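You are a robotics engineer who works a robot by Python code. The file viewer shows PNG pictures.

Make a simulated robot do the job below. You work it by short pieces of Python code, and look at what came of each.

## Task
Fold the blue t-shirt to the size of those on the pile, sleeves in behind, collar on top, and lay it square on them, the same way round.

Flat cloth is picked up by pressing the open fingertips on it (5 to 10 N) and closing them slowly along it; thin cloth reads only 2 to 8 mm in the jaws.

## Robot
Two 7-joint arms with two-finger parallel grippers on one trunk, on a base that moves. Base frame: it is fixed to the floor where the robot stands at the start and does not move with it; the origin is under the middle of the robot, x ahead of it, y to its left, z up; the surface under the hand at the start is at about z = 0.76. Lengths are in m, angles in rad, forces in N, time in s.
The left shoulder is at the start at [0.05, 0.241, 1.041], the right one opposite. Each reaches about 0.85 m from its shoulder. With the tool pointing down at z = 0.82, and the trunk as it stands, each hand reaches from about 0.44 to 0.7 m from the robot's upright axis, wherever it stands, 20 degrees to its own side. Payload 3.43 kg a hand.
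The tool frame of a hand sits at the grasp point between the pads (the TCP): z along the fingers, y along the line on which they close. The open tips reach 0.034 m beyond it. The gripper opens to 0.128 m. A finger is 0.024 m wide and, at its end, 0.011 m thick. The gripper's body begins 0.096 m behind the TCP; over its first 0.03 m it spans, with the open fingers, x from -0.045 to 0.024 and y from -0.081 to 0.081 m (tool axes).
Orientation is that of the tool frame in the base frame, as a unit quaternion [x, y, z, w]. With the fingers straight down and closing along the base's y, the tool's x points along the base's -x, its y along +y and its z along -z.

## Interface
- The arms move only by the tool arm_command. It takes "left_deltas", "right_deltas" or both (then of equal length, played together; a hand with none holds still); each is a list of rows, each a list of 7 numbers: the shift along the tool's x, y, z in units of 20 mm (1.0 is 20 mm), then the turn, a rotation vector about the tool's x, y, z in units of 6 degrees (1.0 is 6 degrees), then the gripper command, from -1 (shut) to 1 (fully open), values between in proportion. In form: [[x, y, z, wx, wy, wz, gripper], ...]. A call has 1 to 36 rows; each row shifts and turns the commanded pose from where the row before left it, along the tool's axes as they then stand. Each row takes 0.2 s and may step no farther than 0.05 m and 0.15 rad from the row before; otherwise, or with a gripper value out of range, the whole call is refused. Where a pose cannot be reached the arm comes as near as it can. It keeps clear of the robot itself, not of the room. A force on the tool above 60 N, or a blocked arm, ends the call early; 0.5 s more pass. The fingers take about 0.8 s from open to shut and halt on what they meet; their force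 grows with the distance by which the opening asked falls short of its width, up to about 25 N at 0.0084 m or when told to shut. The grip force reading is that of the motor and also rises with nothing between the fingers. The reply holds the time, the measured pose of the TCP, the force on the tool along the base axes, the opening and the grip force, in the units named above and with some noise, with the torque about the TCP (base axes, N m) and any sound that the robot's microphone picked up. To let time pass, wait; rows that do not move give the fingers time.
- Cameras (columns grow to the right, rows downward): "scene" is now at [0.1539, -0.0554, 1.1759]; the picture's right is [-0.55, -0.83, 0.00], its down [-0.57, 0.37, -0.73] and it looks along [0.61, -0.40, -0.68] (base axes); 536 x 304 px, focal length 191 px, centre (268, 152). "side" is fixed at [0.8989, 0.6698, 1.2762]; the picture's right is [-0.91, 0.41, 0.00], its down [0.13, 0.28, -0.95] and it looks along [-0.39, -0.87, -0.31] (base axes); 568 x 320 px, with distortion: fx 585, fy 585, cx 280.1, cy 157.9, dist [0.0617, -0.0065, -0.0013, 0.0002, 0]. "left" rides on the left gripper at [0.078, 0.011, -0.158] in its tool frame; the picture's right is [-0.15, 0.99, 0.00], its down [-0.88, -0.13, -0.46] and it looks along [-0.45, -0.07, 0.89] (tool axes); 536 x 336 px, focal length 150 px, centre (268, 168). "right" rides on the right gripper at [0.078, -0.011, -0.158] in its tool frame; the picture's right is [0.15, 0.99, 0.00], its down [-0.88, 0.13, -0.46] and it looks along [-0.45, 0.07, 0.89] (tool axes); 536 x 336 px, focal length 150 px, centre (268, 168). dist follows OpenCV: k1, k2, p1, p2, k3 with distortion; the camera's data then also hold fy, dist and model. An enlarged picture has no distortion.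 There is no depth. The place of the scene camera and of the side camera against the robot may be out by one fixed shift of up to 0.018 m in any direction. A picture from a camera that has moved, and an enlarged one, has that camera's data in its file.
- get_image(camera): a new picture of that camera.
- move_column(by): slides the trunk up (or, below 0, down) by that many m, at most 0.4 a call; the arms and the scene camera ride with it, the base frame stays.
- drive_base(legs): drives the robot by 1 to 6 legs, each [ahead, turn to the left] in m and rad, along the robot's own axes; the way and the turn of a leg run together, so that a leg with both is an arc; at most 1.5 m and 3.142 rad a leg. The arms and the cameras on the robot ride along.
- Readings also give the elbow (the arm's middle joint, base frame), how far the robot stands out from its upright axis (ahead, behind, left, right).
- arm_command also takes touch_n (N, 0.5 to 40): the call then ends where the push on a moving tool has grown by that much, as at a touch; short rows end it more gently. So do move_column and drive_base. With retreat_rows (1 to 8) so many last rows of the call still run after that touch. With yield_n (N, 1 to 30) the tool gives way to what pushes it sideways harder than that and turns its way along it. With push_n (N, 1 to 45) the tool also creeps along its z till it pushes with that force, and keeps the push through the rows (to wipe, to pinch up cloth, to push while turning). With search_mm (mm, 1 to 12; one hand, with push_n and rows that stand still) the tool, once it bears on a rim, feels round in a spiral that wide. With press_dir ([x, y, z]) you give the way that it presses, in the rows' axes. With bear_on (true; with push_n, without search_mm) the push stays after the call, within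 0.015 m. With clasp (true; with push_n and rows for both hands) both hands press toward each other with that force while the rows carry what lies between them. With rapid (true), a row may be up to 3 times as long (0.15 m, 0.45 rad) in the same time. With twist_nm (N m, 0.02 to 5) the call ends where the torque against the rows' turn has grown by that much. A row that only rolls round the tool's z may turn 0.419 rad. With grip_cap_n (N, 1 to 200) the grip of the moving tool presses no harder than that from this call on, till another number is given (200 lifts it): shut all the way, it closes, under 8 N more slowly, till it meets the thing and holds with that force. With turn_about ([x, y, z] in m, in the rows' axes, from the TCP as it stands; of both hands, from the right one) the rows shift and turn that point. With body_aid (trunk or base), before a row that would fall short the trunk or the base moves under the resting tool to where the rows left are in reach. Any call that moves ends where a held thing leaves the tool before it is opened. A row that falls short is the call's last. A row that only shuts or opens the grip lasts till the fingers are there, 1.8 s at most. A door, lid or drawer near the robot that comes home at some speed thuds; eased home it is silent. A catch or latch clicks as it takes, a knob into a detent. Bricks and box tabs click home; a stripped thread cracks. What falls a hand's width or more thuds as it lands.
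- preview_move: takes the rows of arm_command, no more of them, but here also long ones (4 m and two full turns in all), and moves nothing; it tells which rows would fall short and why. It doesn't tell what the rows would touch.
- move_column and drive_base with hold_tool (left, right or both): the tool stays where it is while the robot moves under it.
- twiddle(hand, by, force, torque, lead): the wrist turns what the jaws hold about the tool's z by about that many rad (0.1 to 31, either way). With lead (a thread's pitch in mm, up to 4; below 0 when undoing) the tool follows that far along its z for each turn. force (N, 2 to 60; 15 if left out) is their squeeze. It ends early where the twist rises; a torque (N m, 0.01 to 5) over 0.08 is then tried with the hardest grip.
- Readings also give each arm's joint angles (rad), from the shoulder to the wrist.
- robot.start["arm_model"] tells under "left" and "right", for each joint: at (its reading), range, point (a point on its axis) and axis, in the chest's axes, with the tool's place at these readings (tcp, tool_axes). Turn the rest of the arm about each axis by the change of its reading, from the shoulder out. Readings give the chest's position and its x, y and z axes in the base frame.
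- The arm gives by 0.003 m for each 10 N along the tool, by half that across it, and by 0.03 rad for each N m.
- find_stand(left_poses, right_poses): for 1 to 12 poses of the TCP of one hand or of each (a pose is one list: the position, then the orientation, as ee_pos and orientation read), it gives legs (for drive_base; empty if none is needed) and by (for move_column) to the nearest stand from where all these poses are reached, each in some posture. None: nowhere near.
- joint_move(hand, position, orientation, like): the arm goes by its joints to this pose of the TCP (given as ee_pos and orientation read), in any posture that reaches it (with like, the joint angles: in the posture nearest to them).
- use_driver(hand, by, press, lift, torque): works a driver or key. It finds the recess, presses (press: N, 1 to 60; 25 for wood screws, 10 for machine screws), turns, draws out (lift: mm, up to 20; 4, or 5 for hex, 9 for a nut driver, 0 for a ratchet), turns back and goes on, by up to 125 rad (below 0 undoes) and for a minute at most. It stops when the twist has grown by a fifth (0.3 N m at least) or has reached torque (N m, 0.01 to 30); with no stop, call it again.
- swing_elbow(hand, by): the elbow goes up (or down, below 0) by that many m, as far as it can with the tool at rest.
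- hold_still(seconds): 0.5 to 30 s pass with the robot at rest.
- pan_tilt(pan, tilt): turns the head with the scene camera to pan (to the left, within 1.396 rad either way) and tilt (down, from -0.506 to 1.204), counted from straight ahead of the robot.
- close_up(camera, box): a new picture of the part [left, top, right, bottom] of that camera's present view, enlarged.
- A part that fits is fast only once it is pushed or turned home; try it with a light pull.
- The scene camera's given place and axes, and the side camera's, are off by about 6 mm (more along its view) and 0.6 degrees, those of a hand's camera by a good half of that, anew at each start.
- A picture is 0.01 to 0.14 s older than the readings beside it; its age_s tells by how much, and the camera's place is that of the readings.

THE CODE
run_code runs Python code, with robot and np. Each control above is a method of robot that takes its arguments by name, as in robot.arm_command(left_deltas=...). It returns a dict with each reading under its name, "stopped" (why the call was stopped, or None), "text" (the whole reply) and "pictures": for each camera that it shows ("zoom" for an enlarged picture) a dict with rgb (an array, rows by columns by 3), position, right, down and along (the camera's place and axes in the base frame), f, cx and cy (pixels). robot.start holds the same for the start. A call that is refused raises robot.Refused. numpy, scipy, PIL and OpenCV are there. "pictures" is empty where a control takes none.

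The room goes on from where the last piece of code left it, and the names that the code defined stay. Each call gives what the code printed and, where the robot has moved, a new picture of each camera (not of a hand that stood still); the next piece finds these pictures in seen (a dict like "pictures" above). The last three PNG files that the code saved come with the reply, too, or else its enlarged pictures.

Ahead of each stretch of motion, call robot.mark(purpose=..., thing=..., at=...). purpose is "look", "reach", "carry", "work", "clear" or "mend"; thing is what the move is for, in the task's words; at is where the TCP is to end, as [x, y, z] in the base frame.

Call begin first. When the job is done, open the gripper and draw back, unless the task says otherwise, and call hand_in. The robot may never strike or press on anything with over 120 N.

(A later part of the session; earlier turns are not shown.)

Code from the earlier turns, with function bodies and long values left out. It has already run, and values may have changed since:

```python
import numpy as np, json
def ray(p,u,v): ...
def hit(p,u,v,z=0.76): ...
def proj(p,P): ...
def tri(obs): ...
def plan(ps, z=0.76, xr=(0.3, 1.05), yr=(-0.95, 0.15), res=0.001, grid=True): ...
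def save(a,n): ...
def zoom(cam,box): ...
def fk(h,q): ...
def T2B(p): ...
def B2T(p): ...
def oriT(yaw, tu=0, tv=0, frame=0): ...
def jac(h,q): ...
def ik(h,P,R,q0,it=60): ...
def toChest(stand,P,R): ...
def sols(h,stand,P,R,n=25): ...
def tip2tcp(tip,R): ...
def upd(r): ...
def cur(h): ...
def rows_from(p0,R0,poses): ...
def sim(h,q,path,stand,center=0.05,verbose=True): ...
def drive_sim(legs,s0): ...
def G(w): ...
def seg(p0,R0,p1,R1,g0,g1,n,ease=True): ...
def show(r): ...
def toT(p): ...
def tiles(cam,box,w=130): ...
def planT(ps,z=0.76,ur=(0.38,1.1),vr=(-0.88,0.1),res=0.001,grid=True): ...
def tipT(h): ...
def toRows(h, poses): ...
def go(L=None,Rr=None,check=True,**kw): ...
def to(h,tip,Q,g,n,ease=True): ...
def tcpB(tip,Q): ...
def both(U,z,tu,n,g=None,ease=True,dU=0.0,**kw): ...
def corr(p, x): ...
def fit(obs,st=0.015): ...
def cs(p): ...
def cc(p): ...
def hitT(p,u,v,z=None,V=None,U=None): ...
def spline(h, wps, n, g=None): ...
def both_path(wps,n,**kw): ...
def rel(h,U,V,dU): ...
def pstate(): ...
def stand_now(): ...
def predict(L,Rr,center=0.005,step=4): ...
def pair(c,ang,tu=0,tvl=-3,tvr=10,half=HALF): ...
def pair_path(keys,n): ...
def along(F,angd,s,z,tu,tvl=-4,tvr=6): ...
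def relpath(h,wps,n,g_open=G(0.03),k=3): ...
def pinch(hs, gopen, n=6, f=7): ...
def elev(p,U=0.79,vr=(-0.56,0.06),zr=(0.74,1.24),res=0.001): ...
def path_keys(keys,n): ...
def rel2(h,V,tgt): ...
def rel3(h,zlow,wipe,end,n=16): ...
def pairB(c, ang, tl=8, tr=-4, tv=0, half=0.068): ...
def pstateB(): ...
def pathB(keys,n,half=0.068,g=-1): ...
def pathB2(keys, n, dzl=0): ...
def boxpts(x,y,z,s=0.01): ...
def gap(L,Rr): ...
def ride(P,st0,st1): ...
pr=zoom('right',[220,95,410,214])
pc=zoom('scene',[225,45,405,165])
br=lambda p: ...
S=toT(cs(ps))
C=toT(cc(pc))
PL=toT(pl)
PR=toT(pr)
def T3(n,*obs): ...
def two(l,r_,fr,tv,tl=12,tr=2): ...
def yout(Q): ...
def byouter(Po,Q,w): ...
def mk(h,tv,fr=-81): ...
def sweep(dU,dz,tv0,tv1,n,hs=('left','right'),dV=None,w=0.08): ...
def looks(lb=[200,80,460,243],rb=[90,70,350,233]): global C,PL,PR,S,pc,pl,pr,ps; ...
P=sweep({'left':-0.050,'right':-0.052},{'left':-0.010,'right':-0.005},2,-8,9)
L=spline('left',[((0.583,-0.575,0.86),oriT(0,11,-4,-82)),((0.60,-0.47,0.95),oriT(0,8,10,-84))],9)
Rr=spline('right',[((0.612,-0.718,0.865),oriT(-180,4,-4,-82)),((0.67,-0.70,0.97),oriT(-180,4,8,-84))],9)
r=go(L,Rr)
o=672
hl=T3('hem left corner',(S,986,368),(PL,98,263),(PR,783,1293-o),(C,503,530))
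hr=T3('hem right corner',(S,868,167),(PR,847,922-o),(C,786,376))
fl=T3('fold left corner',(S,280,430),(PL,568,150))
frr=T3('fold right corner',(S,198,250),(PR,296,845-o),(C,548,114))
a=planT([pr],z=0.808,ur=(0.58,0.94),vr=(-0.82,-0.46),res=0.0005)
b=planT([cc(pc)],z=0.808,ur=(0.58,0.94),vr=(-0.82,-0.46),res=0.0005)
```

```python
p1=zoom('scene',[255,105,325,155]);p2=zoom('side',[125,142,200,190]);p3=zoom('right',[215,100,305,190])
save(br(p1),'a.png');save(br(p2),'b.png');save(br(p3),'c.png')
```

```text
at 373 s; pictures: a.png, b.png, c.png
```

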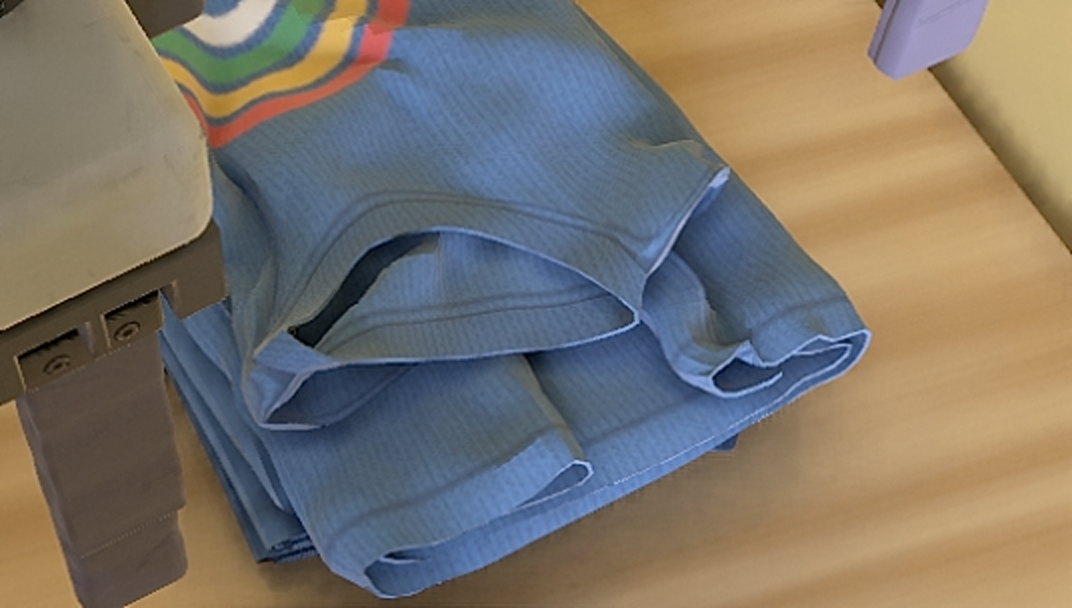

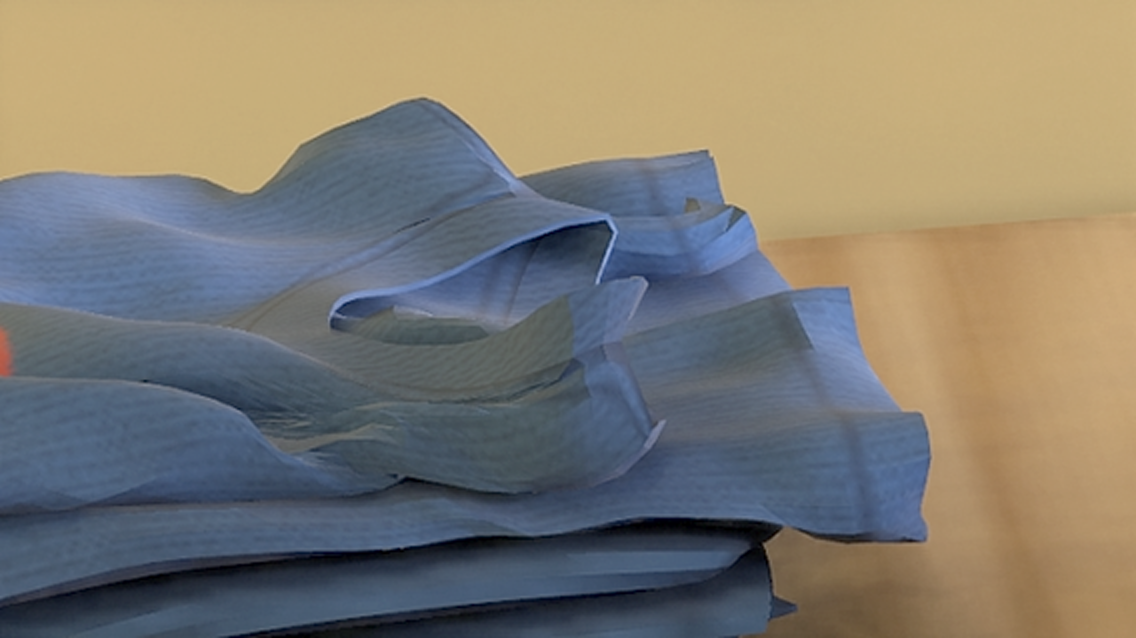

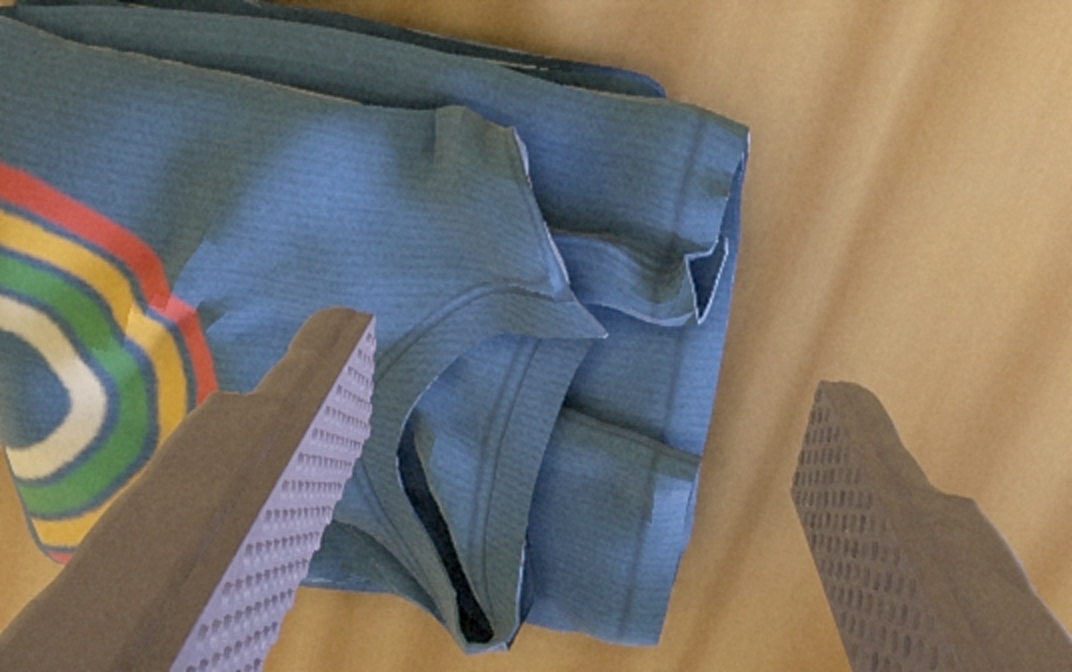

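```python
QL=oriT(0,9,14,-85);QR=oriT(-180,1,18,-85)
def low(t,Q):
    c=[t+Q@np.array([x,y,0]) for x in(-0.012,0.012) for y in(-0.012,0.012)];return min(c,key=lambda p:p[2])
tl_=np.array([0.720,-0.582,0.8155]);tr_=np.array([0.739,-0.692,0.815])
print(low(tl_,QL),low(tr_,QR))
g0=G(0.002)
L=spline('left',[(tl_+[-0.012,0.012,0.05],QL,g0),(tl_,QL,g0)],13)
Rr=spline('right',[(tr_+[-0.012,0,0.05],QR,g0),(tr_,QR,g0)],13)
L+=[L[-1]]*3;Rr+=[Rr[-1]]*3
print(gap(L,Rr));predict(L,Rr,step=4)
robot.mark(purpose='reach',thing='shoulders of the blue t-shirt',at=T2B(tip2tcp(tr_,QR)).tolist())
r=go(L,Rr)
if r is not None: looks([190,95,410,233],[150,80,370,218])
```

```text
[ 0.70740735 -0.57166005  0.81075547] [ 0.72659068 -0.68110664  0.81108293]
[0.145 0.133 0.119 0.105 0.091 0.078 0.067 0.057 0.051 0.045 0.041 0.039
 0.037 0.037 0.037 0.037]
left 3 True True [ 1.55  0.24 -1.66  1.46  1.34 -1.35  0.15] [ 0.57 -0.18  1.22]
left 7 True True [ 1.45  0.05 -1.69  1.07  1.29 -1.24 -0.03] [ 0.56 -0.24  1.19]
left 11 True True [ 1.33 -0.1  -1.7   0.75  1.26 -1.13 -0.17] [ 0.53 -0.28  1.16]
left 15 True True [ 1.31 -0.13 -1.68  0.69  1.25 -1.11 -0.2 ] [ 0.53 -0.28  1.15]
right 3 True True [ 1.68  0.34 -1.92  1.06 -1.43  1.16  1.83] [ 0.36 -0.76  1.26]
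right 7 True True [ 1.54  0.31 -1.9   0.97 -1.49  0.99  1.81] [ 0.36 -0.76  1.22]
right 11 True True [ 1.41  0.22 -1.87  0.77 -1.51  0.92  1.72] [ 0.37 -0.73  1.18]
right 15 True True [ 1.39  0.21 -1.84  0.73 -1.52  0.92  1.7 ] [ 0.37 -0.73  1.17]
stopped None
left tipT [ 0.7196 -0.5806  0.8159] z [ 0.26 -0.12 -0.96] F [-0.9, -0.2, 0.9] gap 0.0 16.9 q [1.319, -0.115, -1.705, 0.71, 1.265, -1.112, -0.178] elbT [ 0.528 -0.284  1.152]
right tipT [ 0.7394 -0.6929  0.8152] z [ 0.31  0.01 -0.95] F [-1.1, 0.6, 4.4] gap 0.0 19.6 q [1.412, 0.195, -1.915, 0.73, -1.447, 0.892, 1.686] elbT [ 0.375 -0.727  1.175]
base [0.0831, -0.36, -0.511] chest [0.0815, -0.3586, 1.2306] out [0.71, 0.28, 0.3, 0.35] t 376.3
at 376 s; pictures: scene, right, left, side, a.png, b.png, c.png
```

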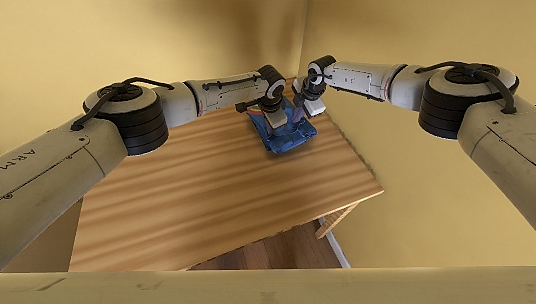

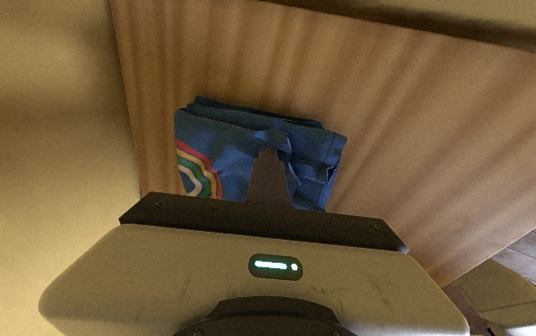

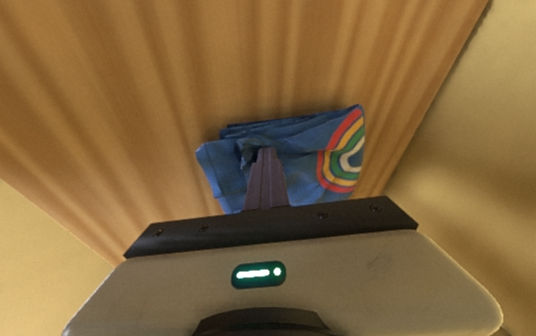

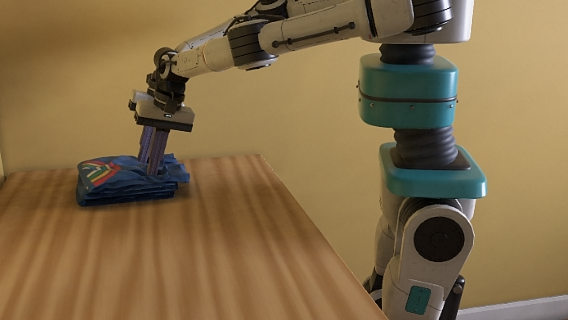

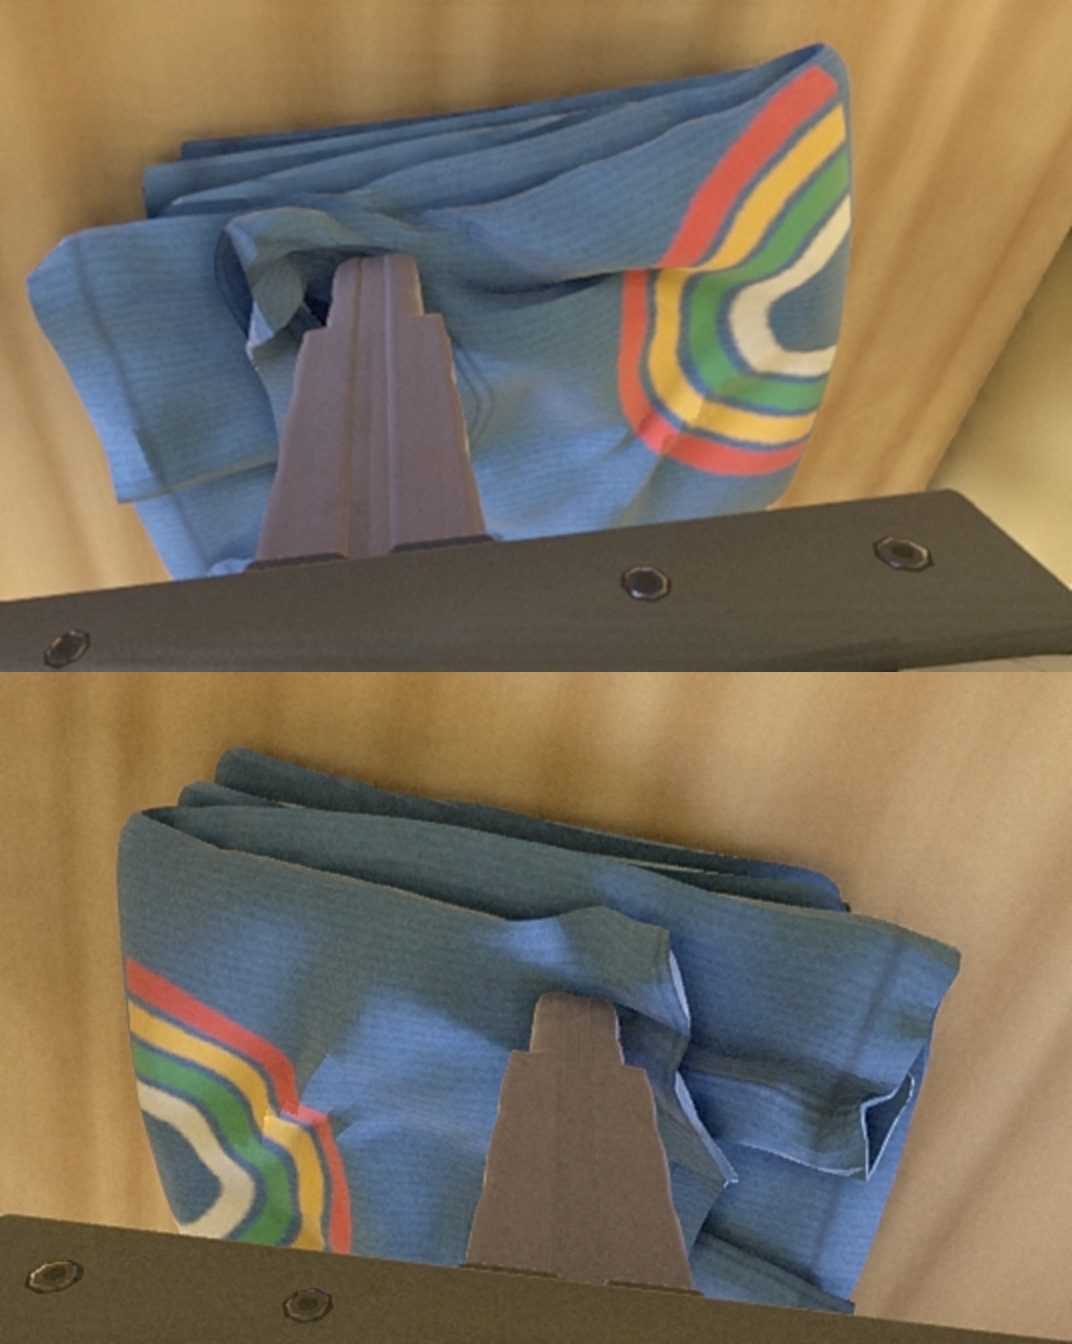

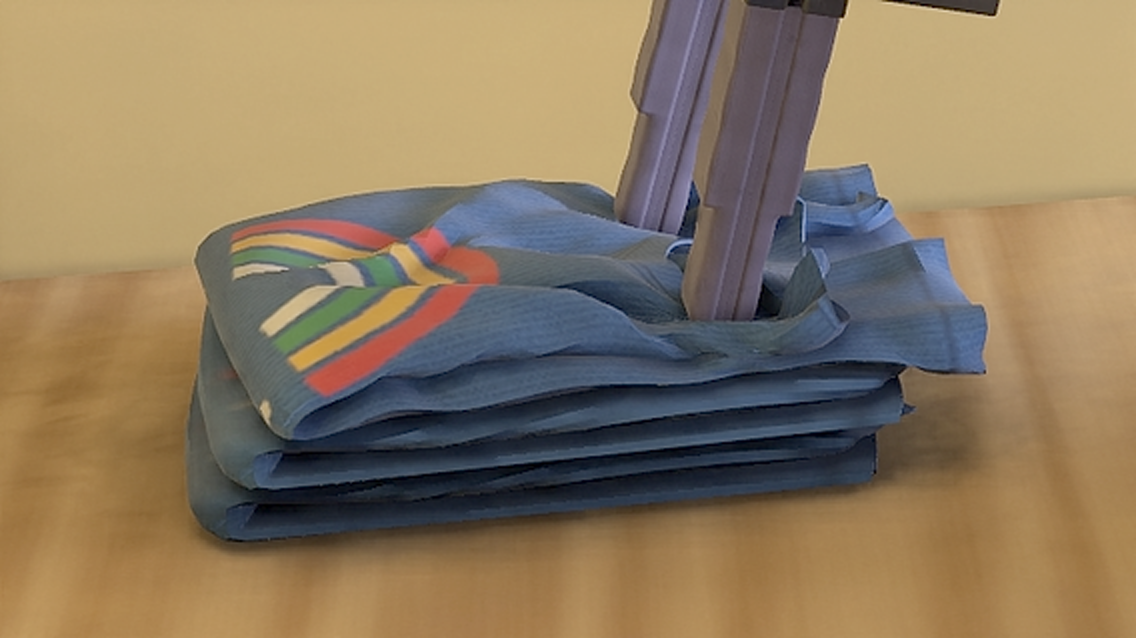

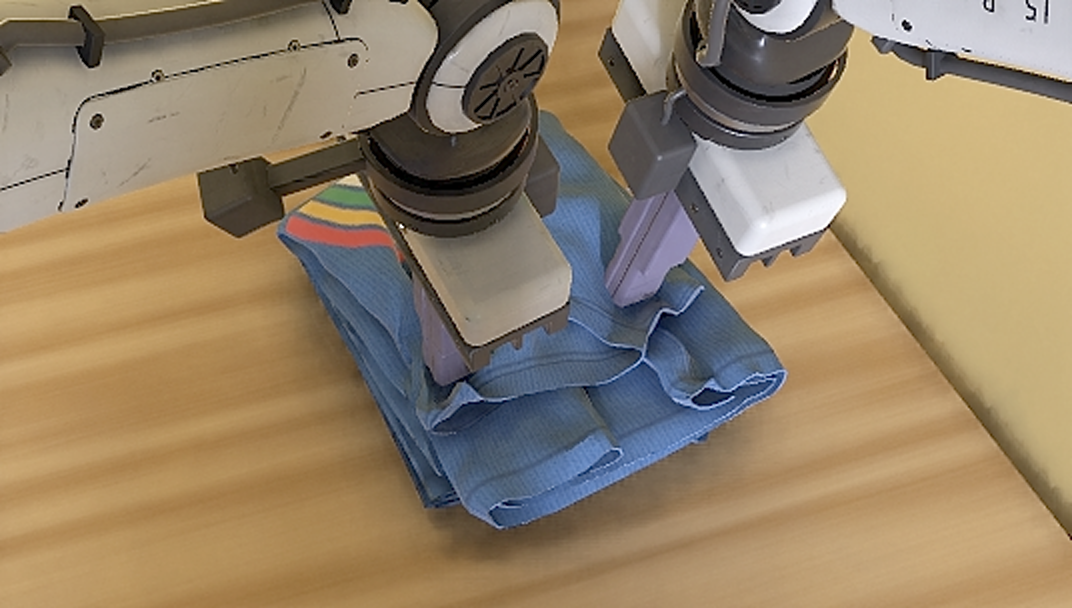

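```python
tl_,QL=tipT('left');tr_,QR=tipT('right')
L=to('left',tl_+[-0.011,-0.011,-0.001],QL,g0,5);Rr=to('right',tr_+[-0.010,-0.009,0.0],QR,g0,5)
L+=[L[-1]]*2;Rr+=[Rr[-1]]*2
robot.mark(purpose='work',thing='collar half of the blue t-shirt',at=T2B(tip2tcp(*Rr[-1][:2])).tolist())
r=go(L,Rr)
if r is not None: looks([190,95,410,233],[150,80,370,218])
```

```text
stopped None
left tipT [ 0.7087 -0.5922  0.815 ] z [ 0.26 -0.12 -0.96] F [0.1, 1.3, 0.8] gap 0.0 17.6 q [1.314, -0.152, -1.703, 0.691, 1.255, -1.117, -0.159] elbT [ 0.522 -0.293  1.151]
right tipT [ 0.7298 -0.7017  0.8153] z [ 0.31  0.01 -0.95] F [1.2, 0.6, 1.3] gap 0.0 19.9 q [1.426, 0.251, -1.927, 0.81, -1.464, 0.876, 1.716] elbT [ 0.367 -0.742  1.18 ]
base [0.0831, -0.36, -0.511] chest [0.0817, -0.3586, 1.2306] out [0.71, 0.28, 0.3, 0.37] t 377.8
at 378 s; pictures: scene, right, left, side, a.png, b.png, c.png
```

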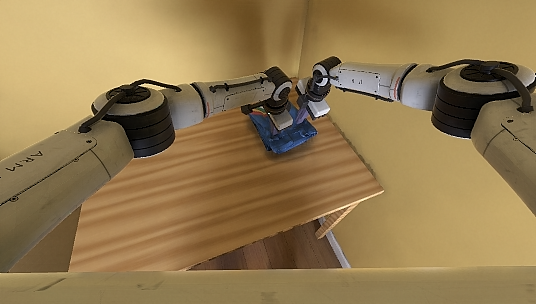

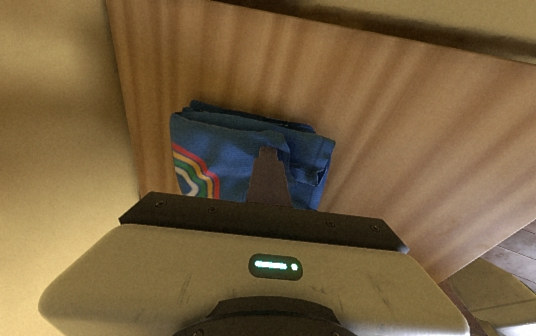

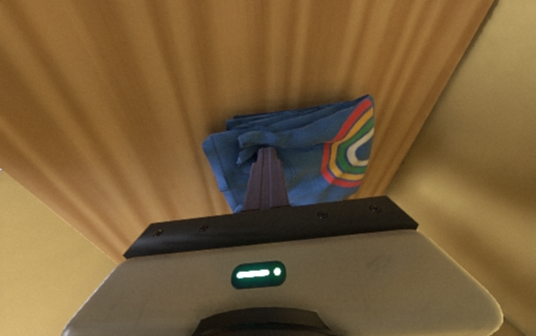

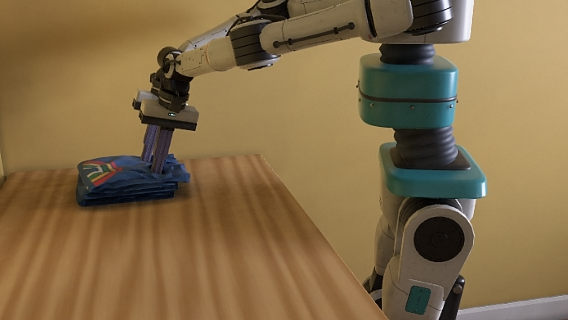

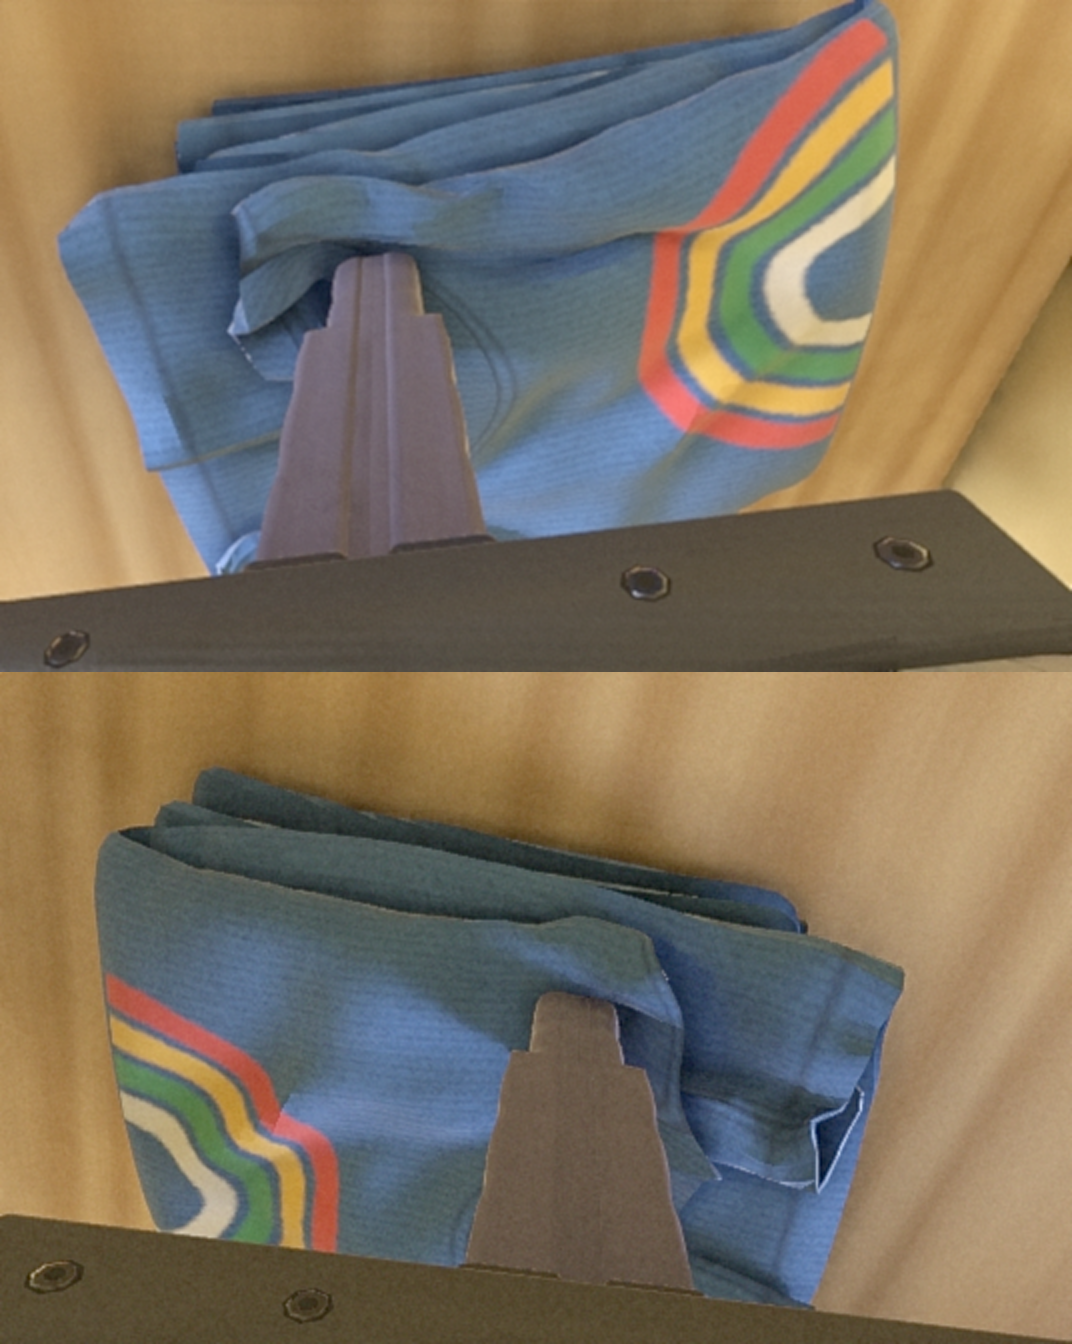

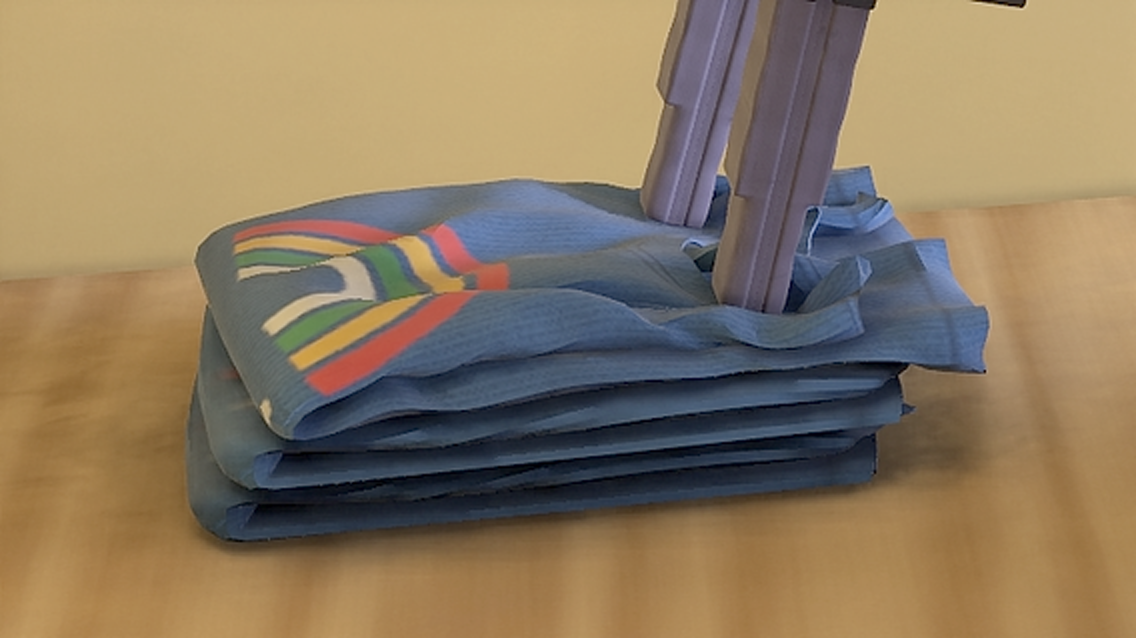

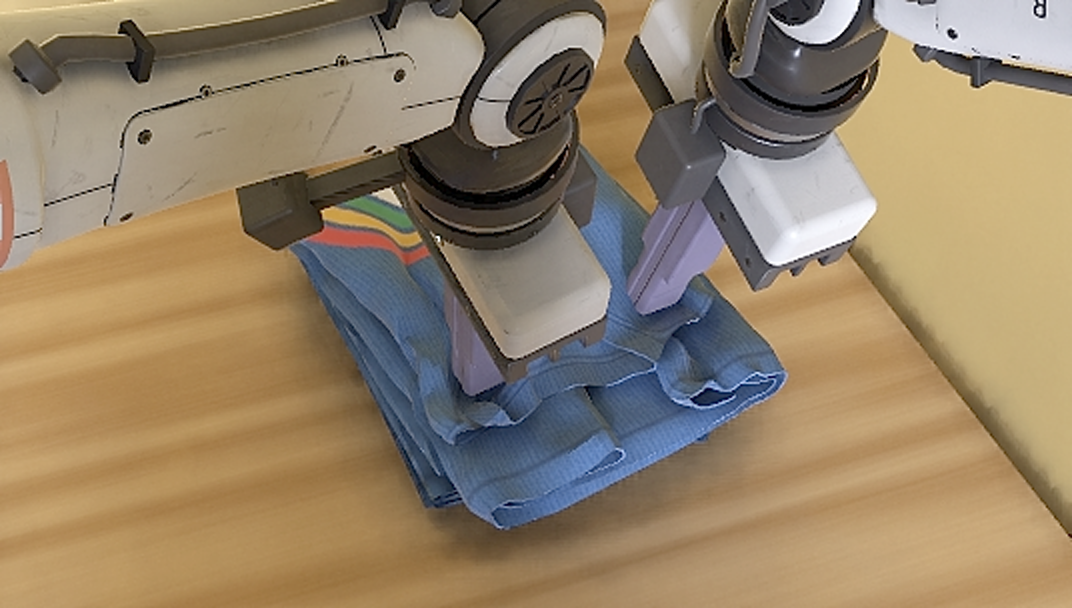

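```python
tl_,QL=tipT('left');tr_,QR=tipT('right')
L=to('left',tl_+[-0.013,-0.009,-0.0015],QL,g0,5);Rr=to('right',tr_+[-0.015,-0.010,-0.001],QR,g0,5)
L+=[L[-1]]*2;Rr+=[Rr[-1]]*2
robot.mark(purpose='work',thing='collar half of the blue t-shirt',at=T2B(tip2tcp(*Rr[-1][:2])).tolist())
r=go(L,Rr)
if r is not None: looks([190,85,410,223],[150,80,370,218])
```

```text
stopped None
left tipT [ 0.6961 -0.6011  0.8135] z [ 0.26 -0.12 -0.96] F [1.4, 0.7, -0.4] gap 0.0 17.3 q [1.309, -0.173, -1.709, 0.702, 1.239, -1.124, -0.124] elbT [ 0.517 -0.299  1.15 ]
right tipT [ 0.7153 -0.7112  0.8146] z [ 0.31  0.01 -0.95] F [1.7, 1.3, 0.4] gap 0.0 19.5 q [1.443, 0.319, -1.944, 0.913, -1.489, 0.857, 1.758] elbT [ 0.356 -0.761  1.185]
base [0.0831, -0.36, -0.511] chest [0.0818, -0.3585, 1.2306] out [0.7, 0.28, 0.3, 0.39] t 379.8
at 380 s; pictures: scene, right, left, side, a.png, b.png, c.png
```

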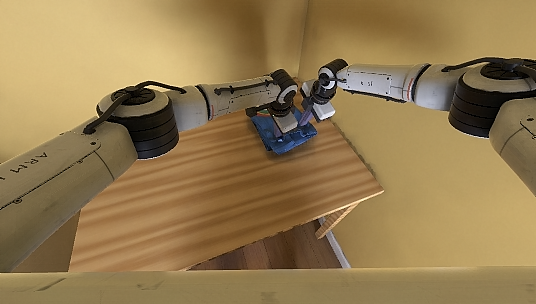

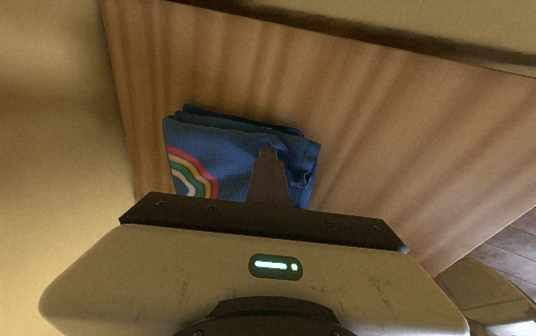

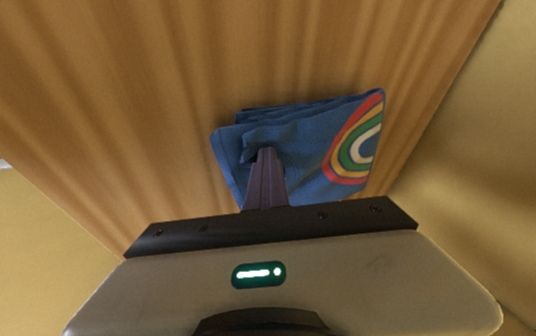

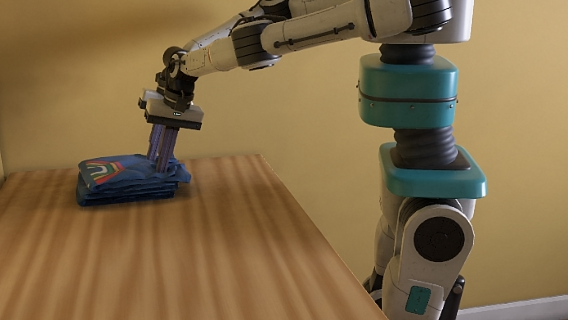

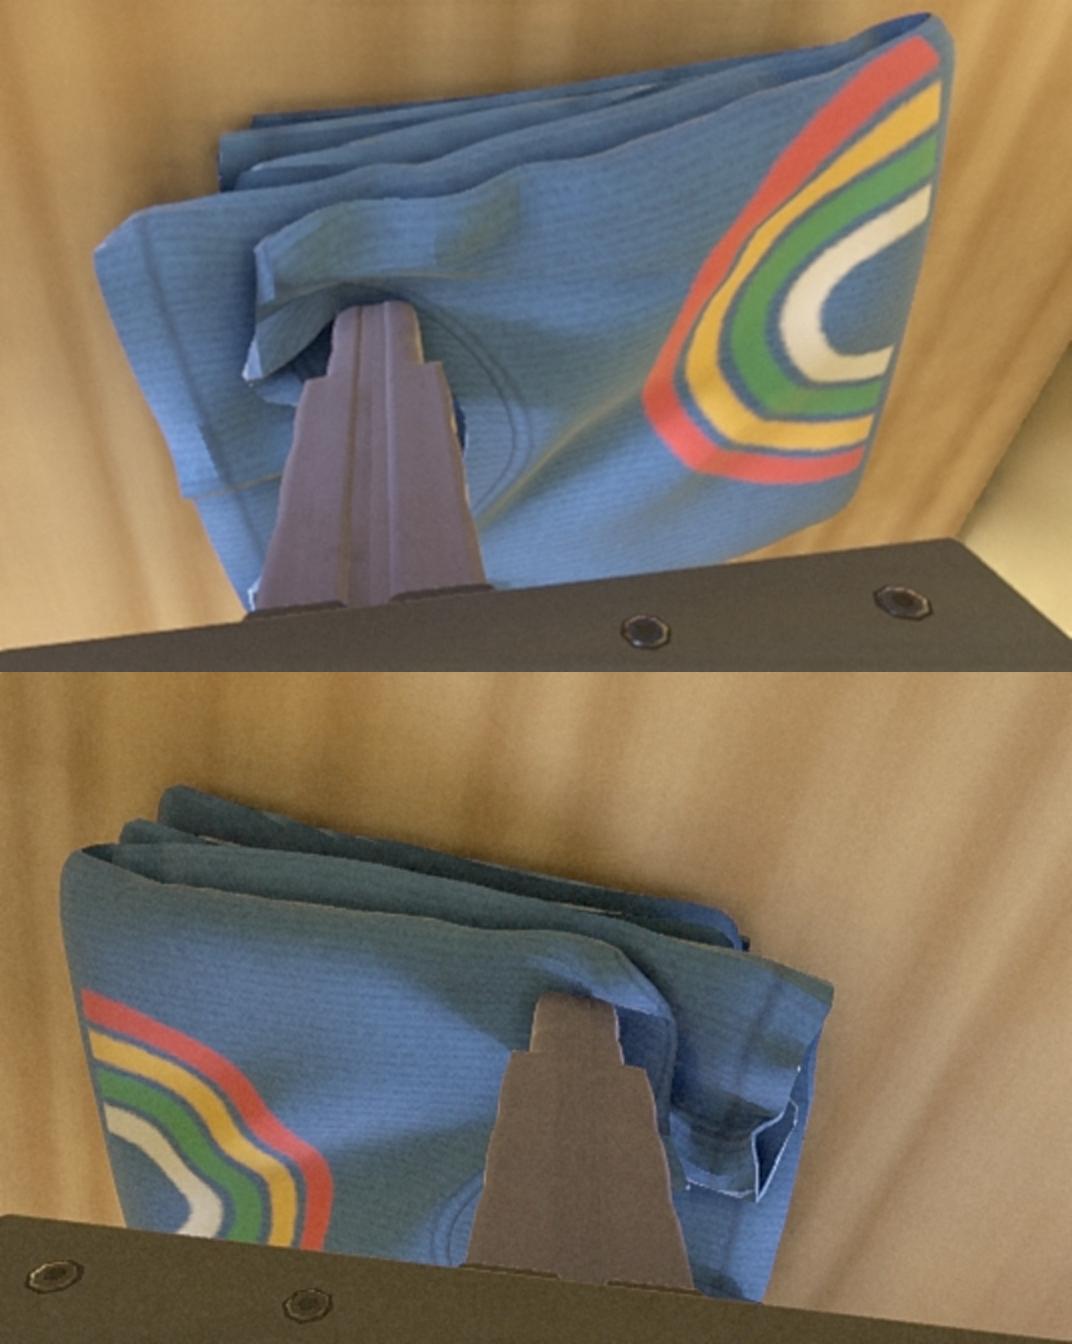

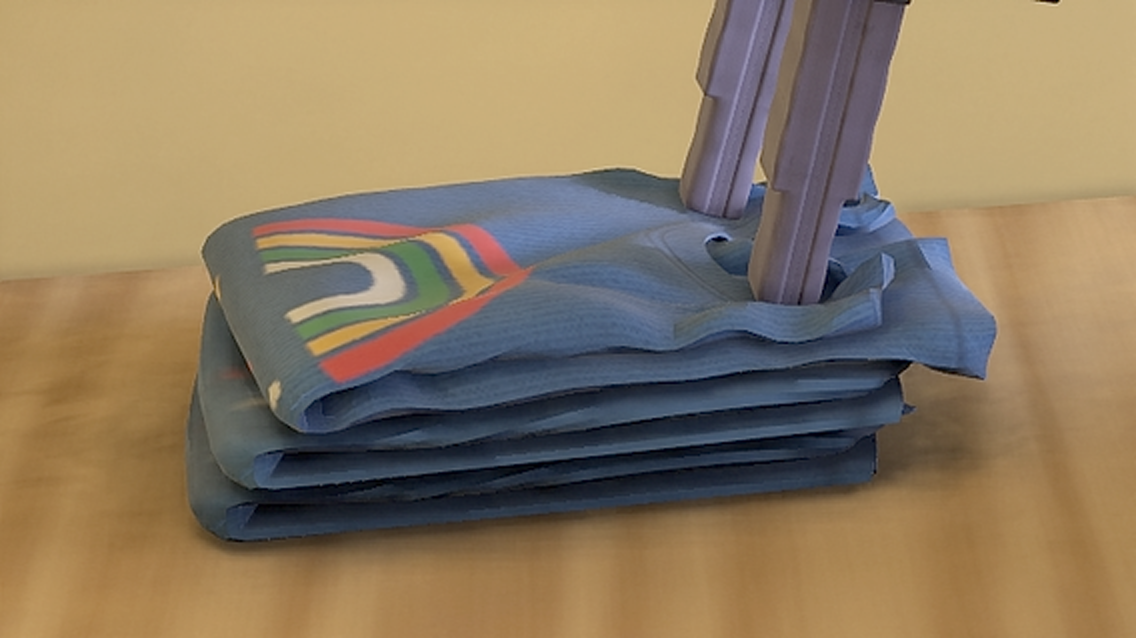

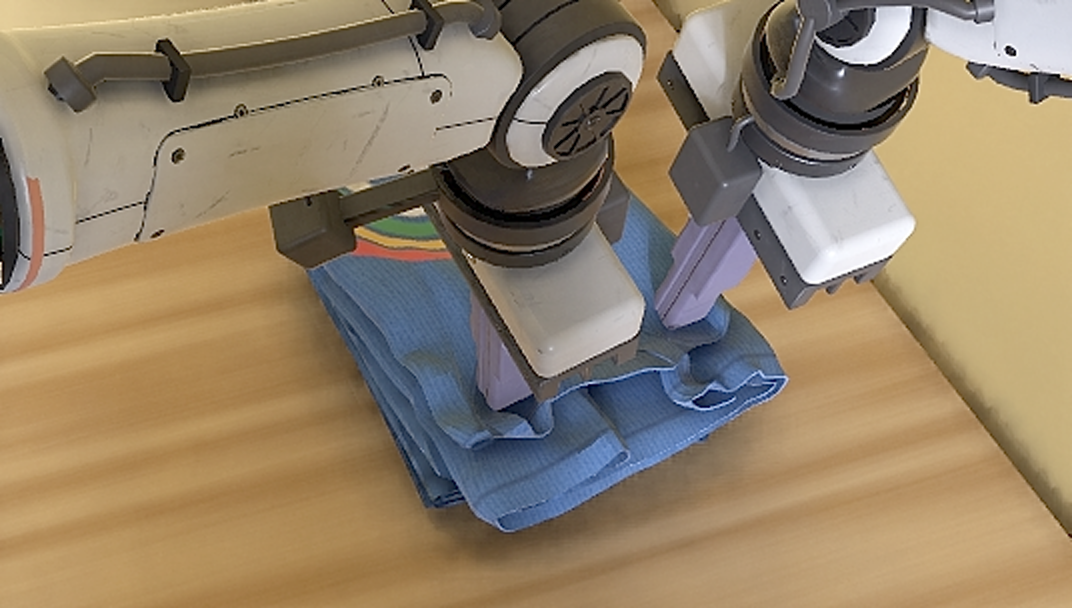

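```python
tl_,QL=tipT('left');tr_,QR=tipT('right')
go_=G(0.11)
L=spline('left',[(tl_+[-0.003,0.003,0.04],QL,g0),((0.61,-0.38,0.98),oriT(0,4,10,-80),go_)],12)
Rr=spline('right',[(tr_+[-0.003,0,0.04],QR,g0),((0.70,-0.68,1.0),oriT(-180,4,10,-85),go_)],12)
print(gap(L,Rr));predict(L,Rr,step=3)
robot.mark(purpose='clear',thing='blue t-shirt',at=T2B(tip2tcp(*Rr[-1][:2])).tolist())
r=go(L,Rr)
if r is not None:
    looks([250,130,410,230],[170,80,330,180])
```

```text
[0.037 0.038 0.041 0.047 0.058 0.072 0.091 0.113 0.138 0.162 0.185 0.203]
left 2 True True [ 1.4  -0.1  -1.66  0.88  1.25 -1.24 -0.06] [ 0.54 -0.28  1.18]
left 5 True True [ 1.51  0.08 -1.61  1.21  1.3  -1.4   0.07] [ 0.56 -0.23  1.21]
left 8 True True [ 1.58  0.36 -1.57  1.63  1.37 -1.52  0.22] [ 0.58 -0.15  1.23]
left 11 True True [ 1.61  0.61 -1.57  1.94  1.42 -1.56  0.29] [ 0.57 -0.07  1.24]
right 2 True True [ 1.51  0.38 -1.92  1.02 -1.51  0.92  1.81] [ 0.35 -0.77  1.21]
right 5 True True [ 1.61  0.37 -1.88  1.05 -1.49  1.08  1.82] [ 0.35 -0.77  1.24]
right 8 True True [ 1.7   0.33 -1.84  1.04 -1.46  1.25  1.84] [ 0.36 -0.76  1.26]
right 11 True True [ 1.75  0.28 -1.81  1.01 -1.44  1.36  1.84] [ 0.36 -0.75  1.28]
stopped None
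left tipT [ 0.6102 -0.3793  0.9802] z [ 0.18 -0.04 -0.98] F [0.9, 1.4, -1.4] gap 0.1102 0.1 q [1.669, 0.614, -1.628, 1.946, 1.454, -1.52, 0.291] elbT [ 0.572 -0.069  1.253]
right tipT [ 0.6997 -0.6795  1.    ] z [ 0.18 -0.06 -0.98] F [0.2, -0.9, 0.1] gap 0.1094 0.0 q [1.799, 0.265, -1.909, 1.007, -1.353, 1.309, 1.838] elbT [ 0.363 -0.745  1.291]
base [0.0831, -0.36, -0.511] chest [0.0816, -0.3588, 1.2286] out [0.7, 0.28, 0.46, 0.38] t 382.9
at 383 s; pictures: scene, right, left, side, a.png, b.png, c.png
```

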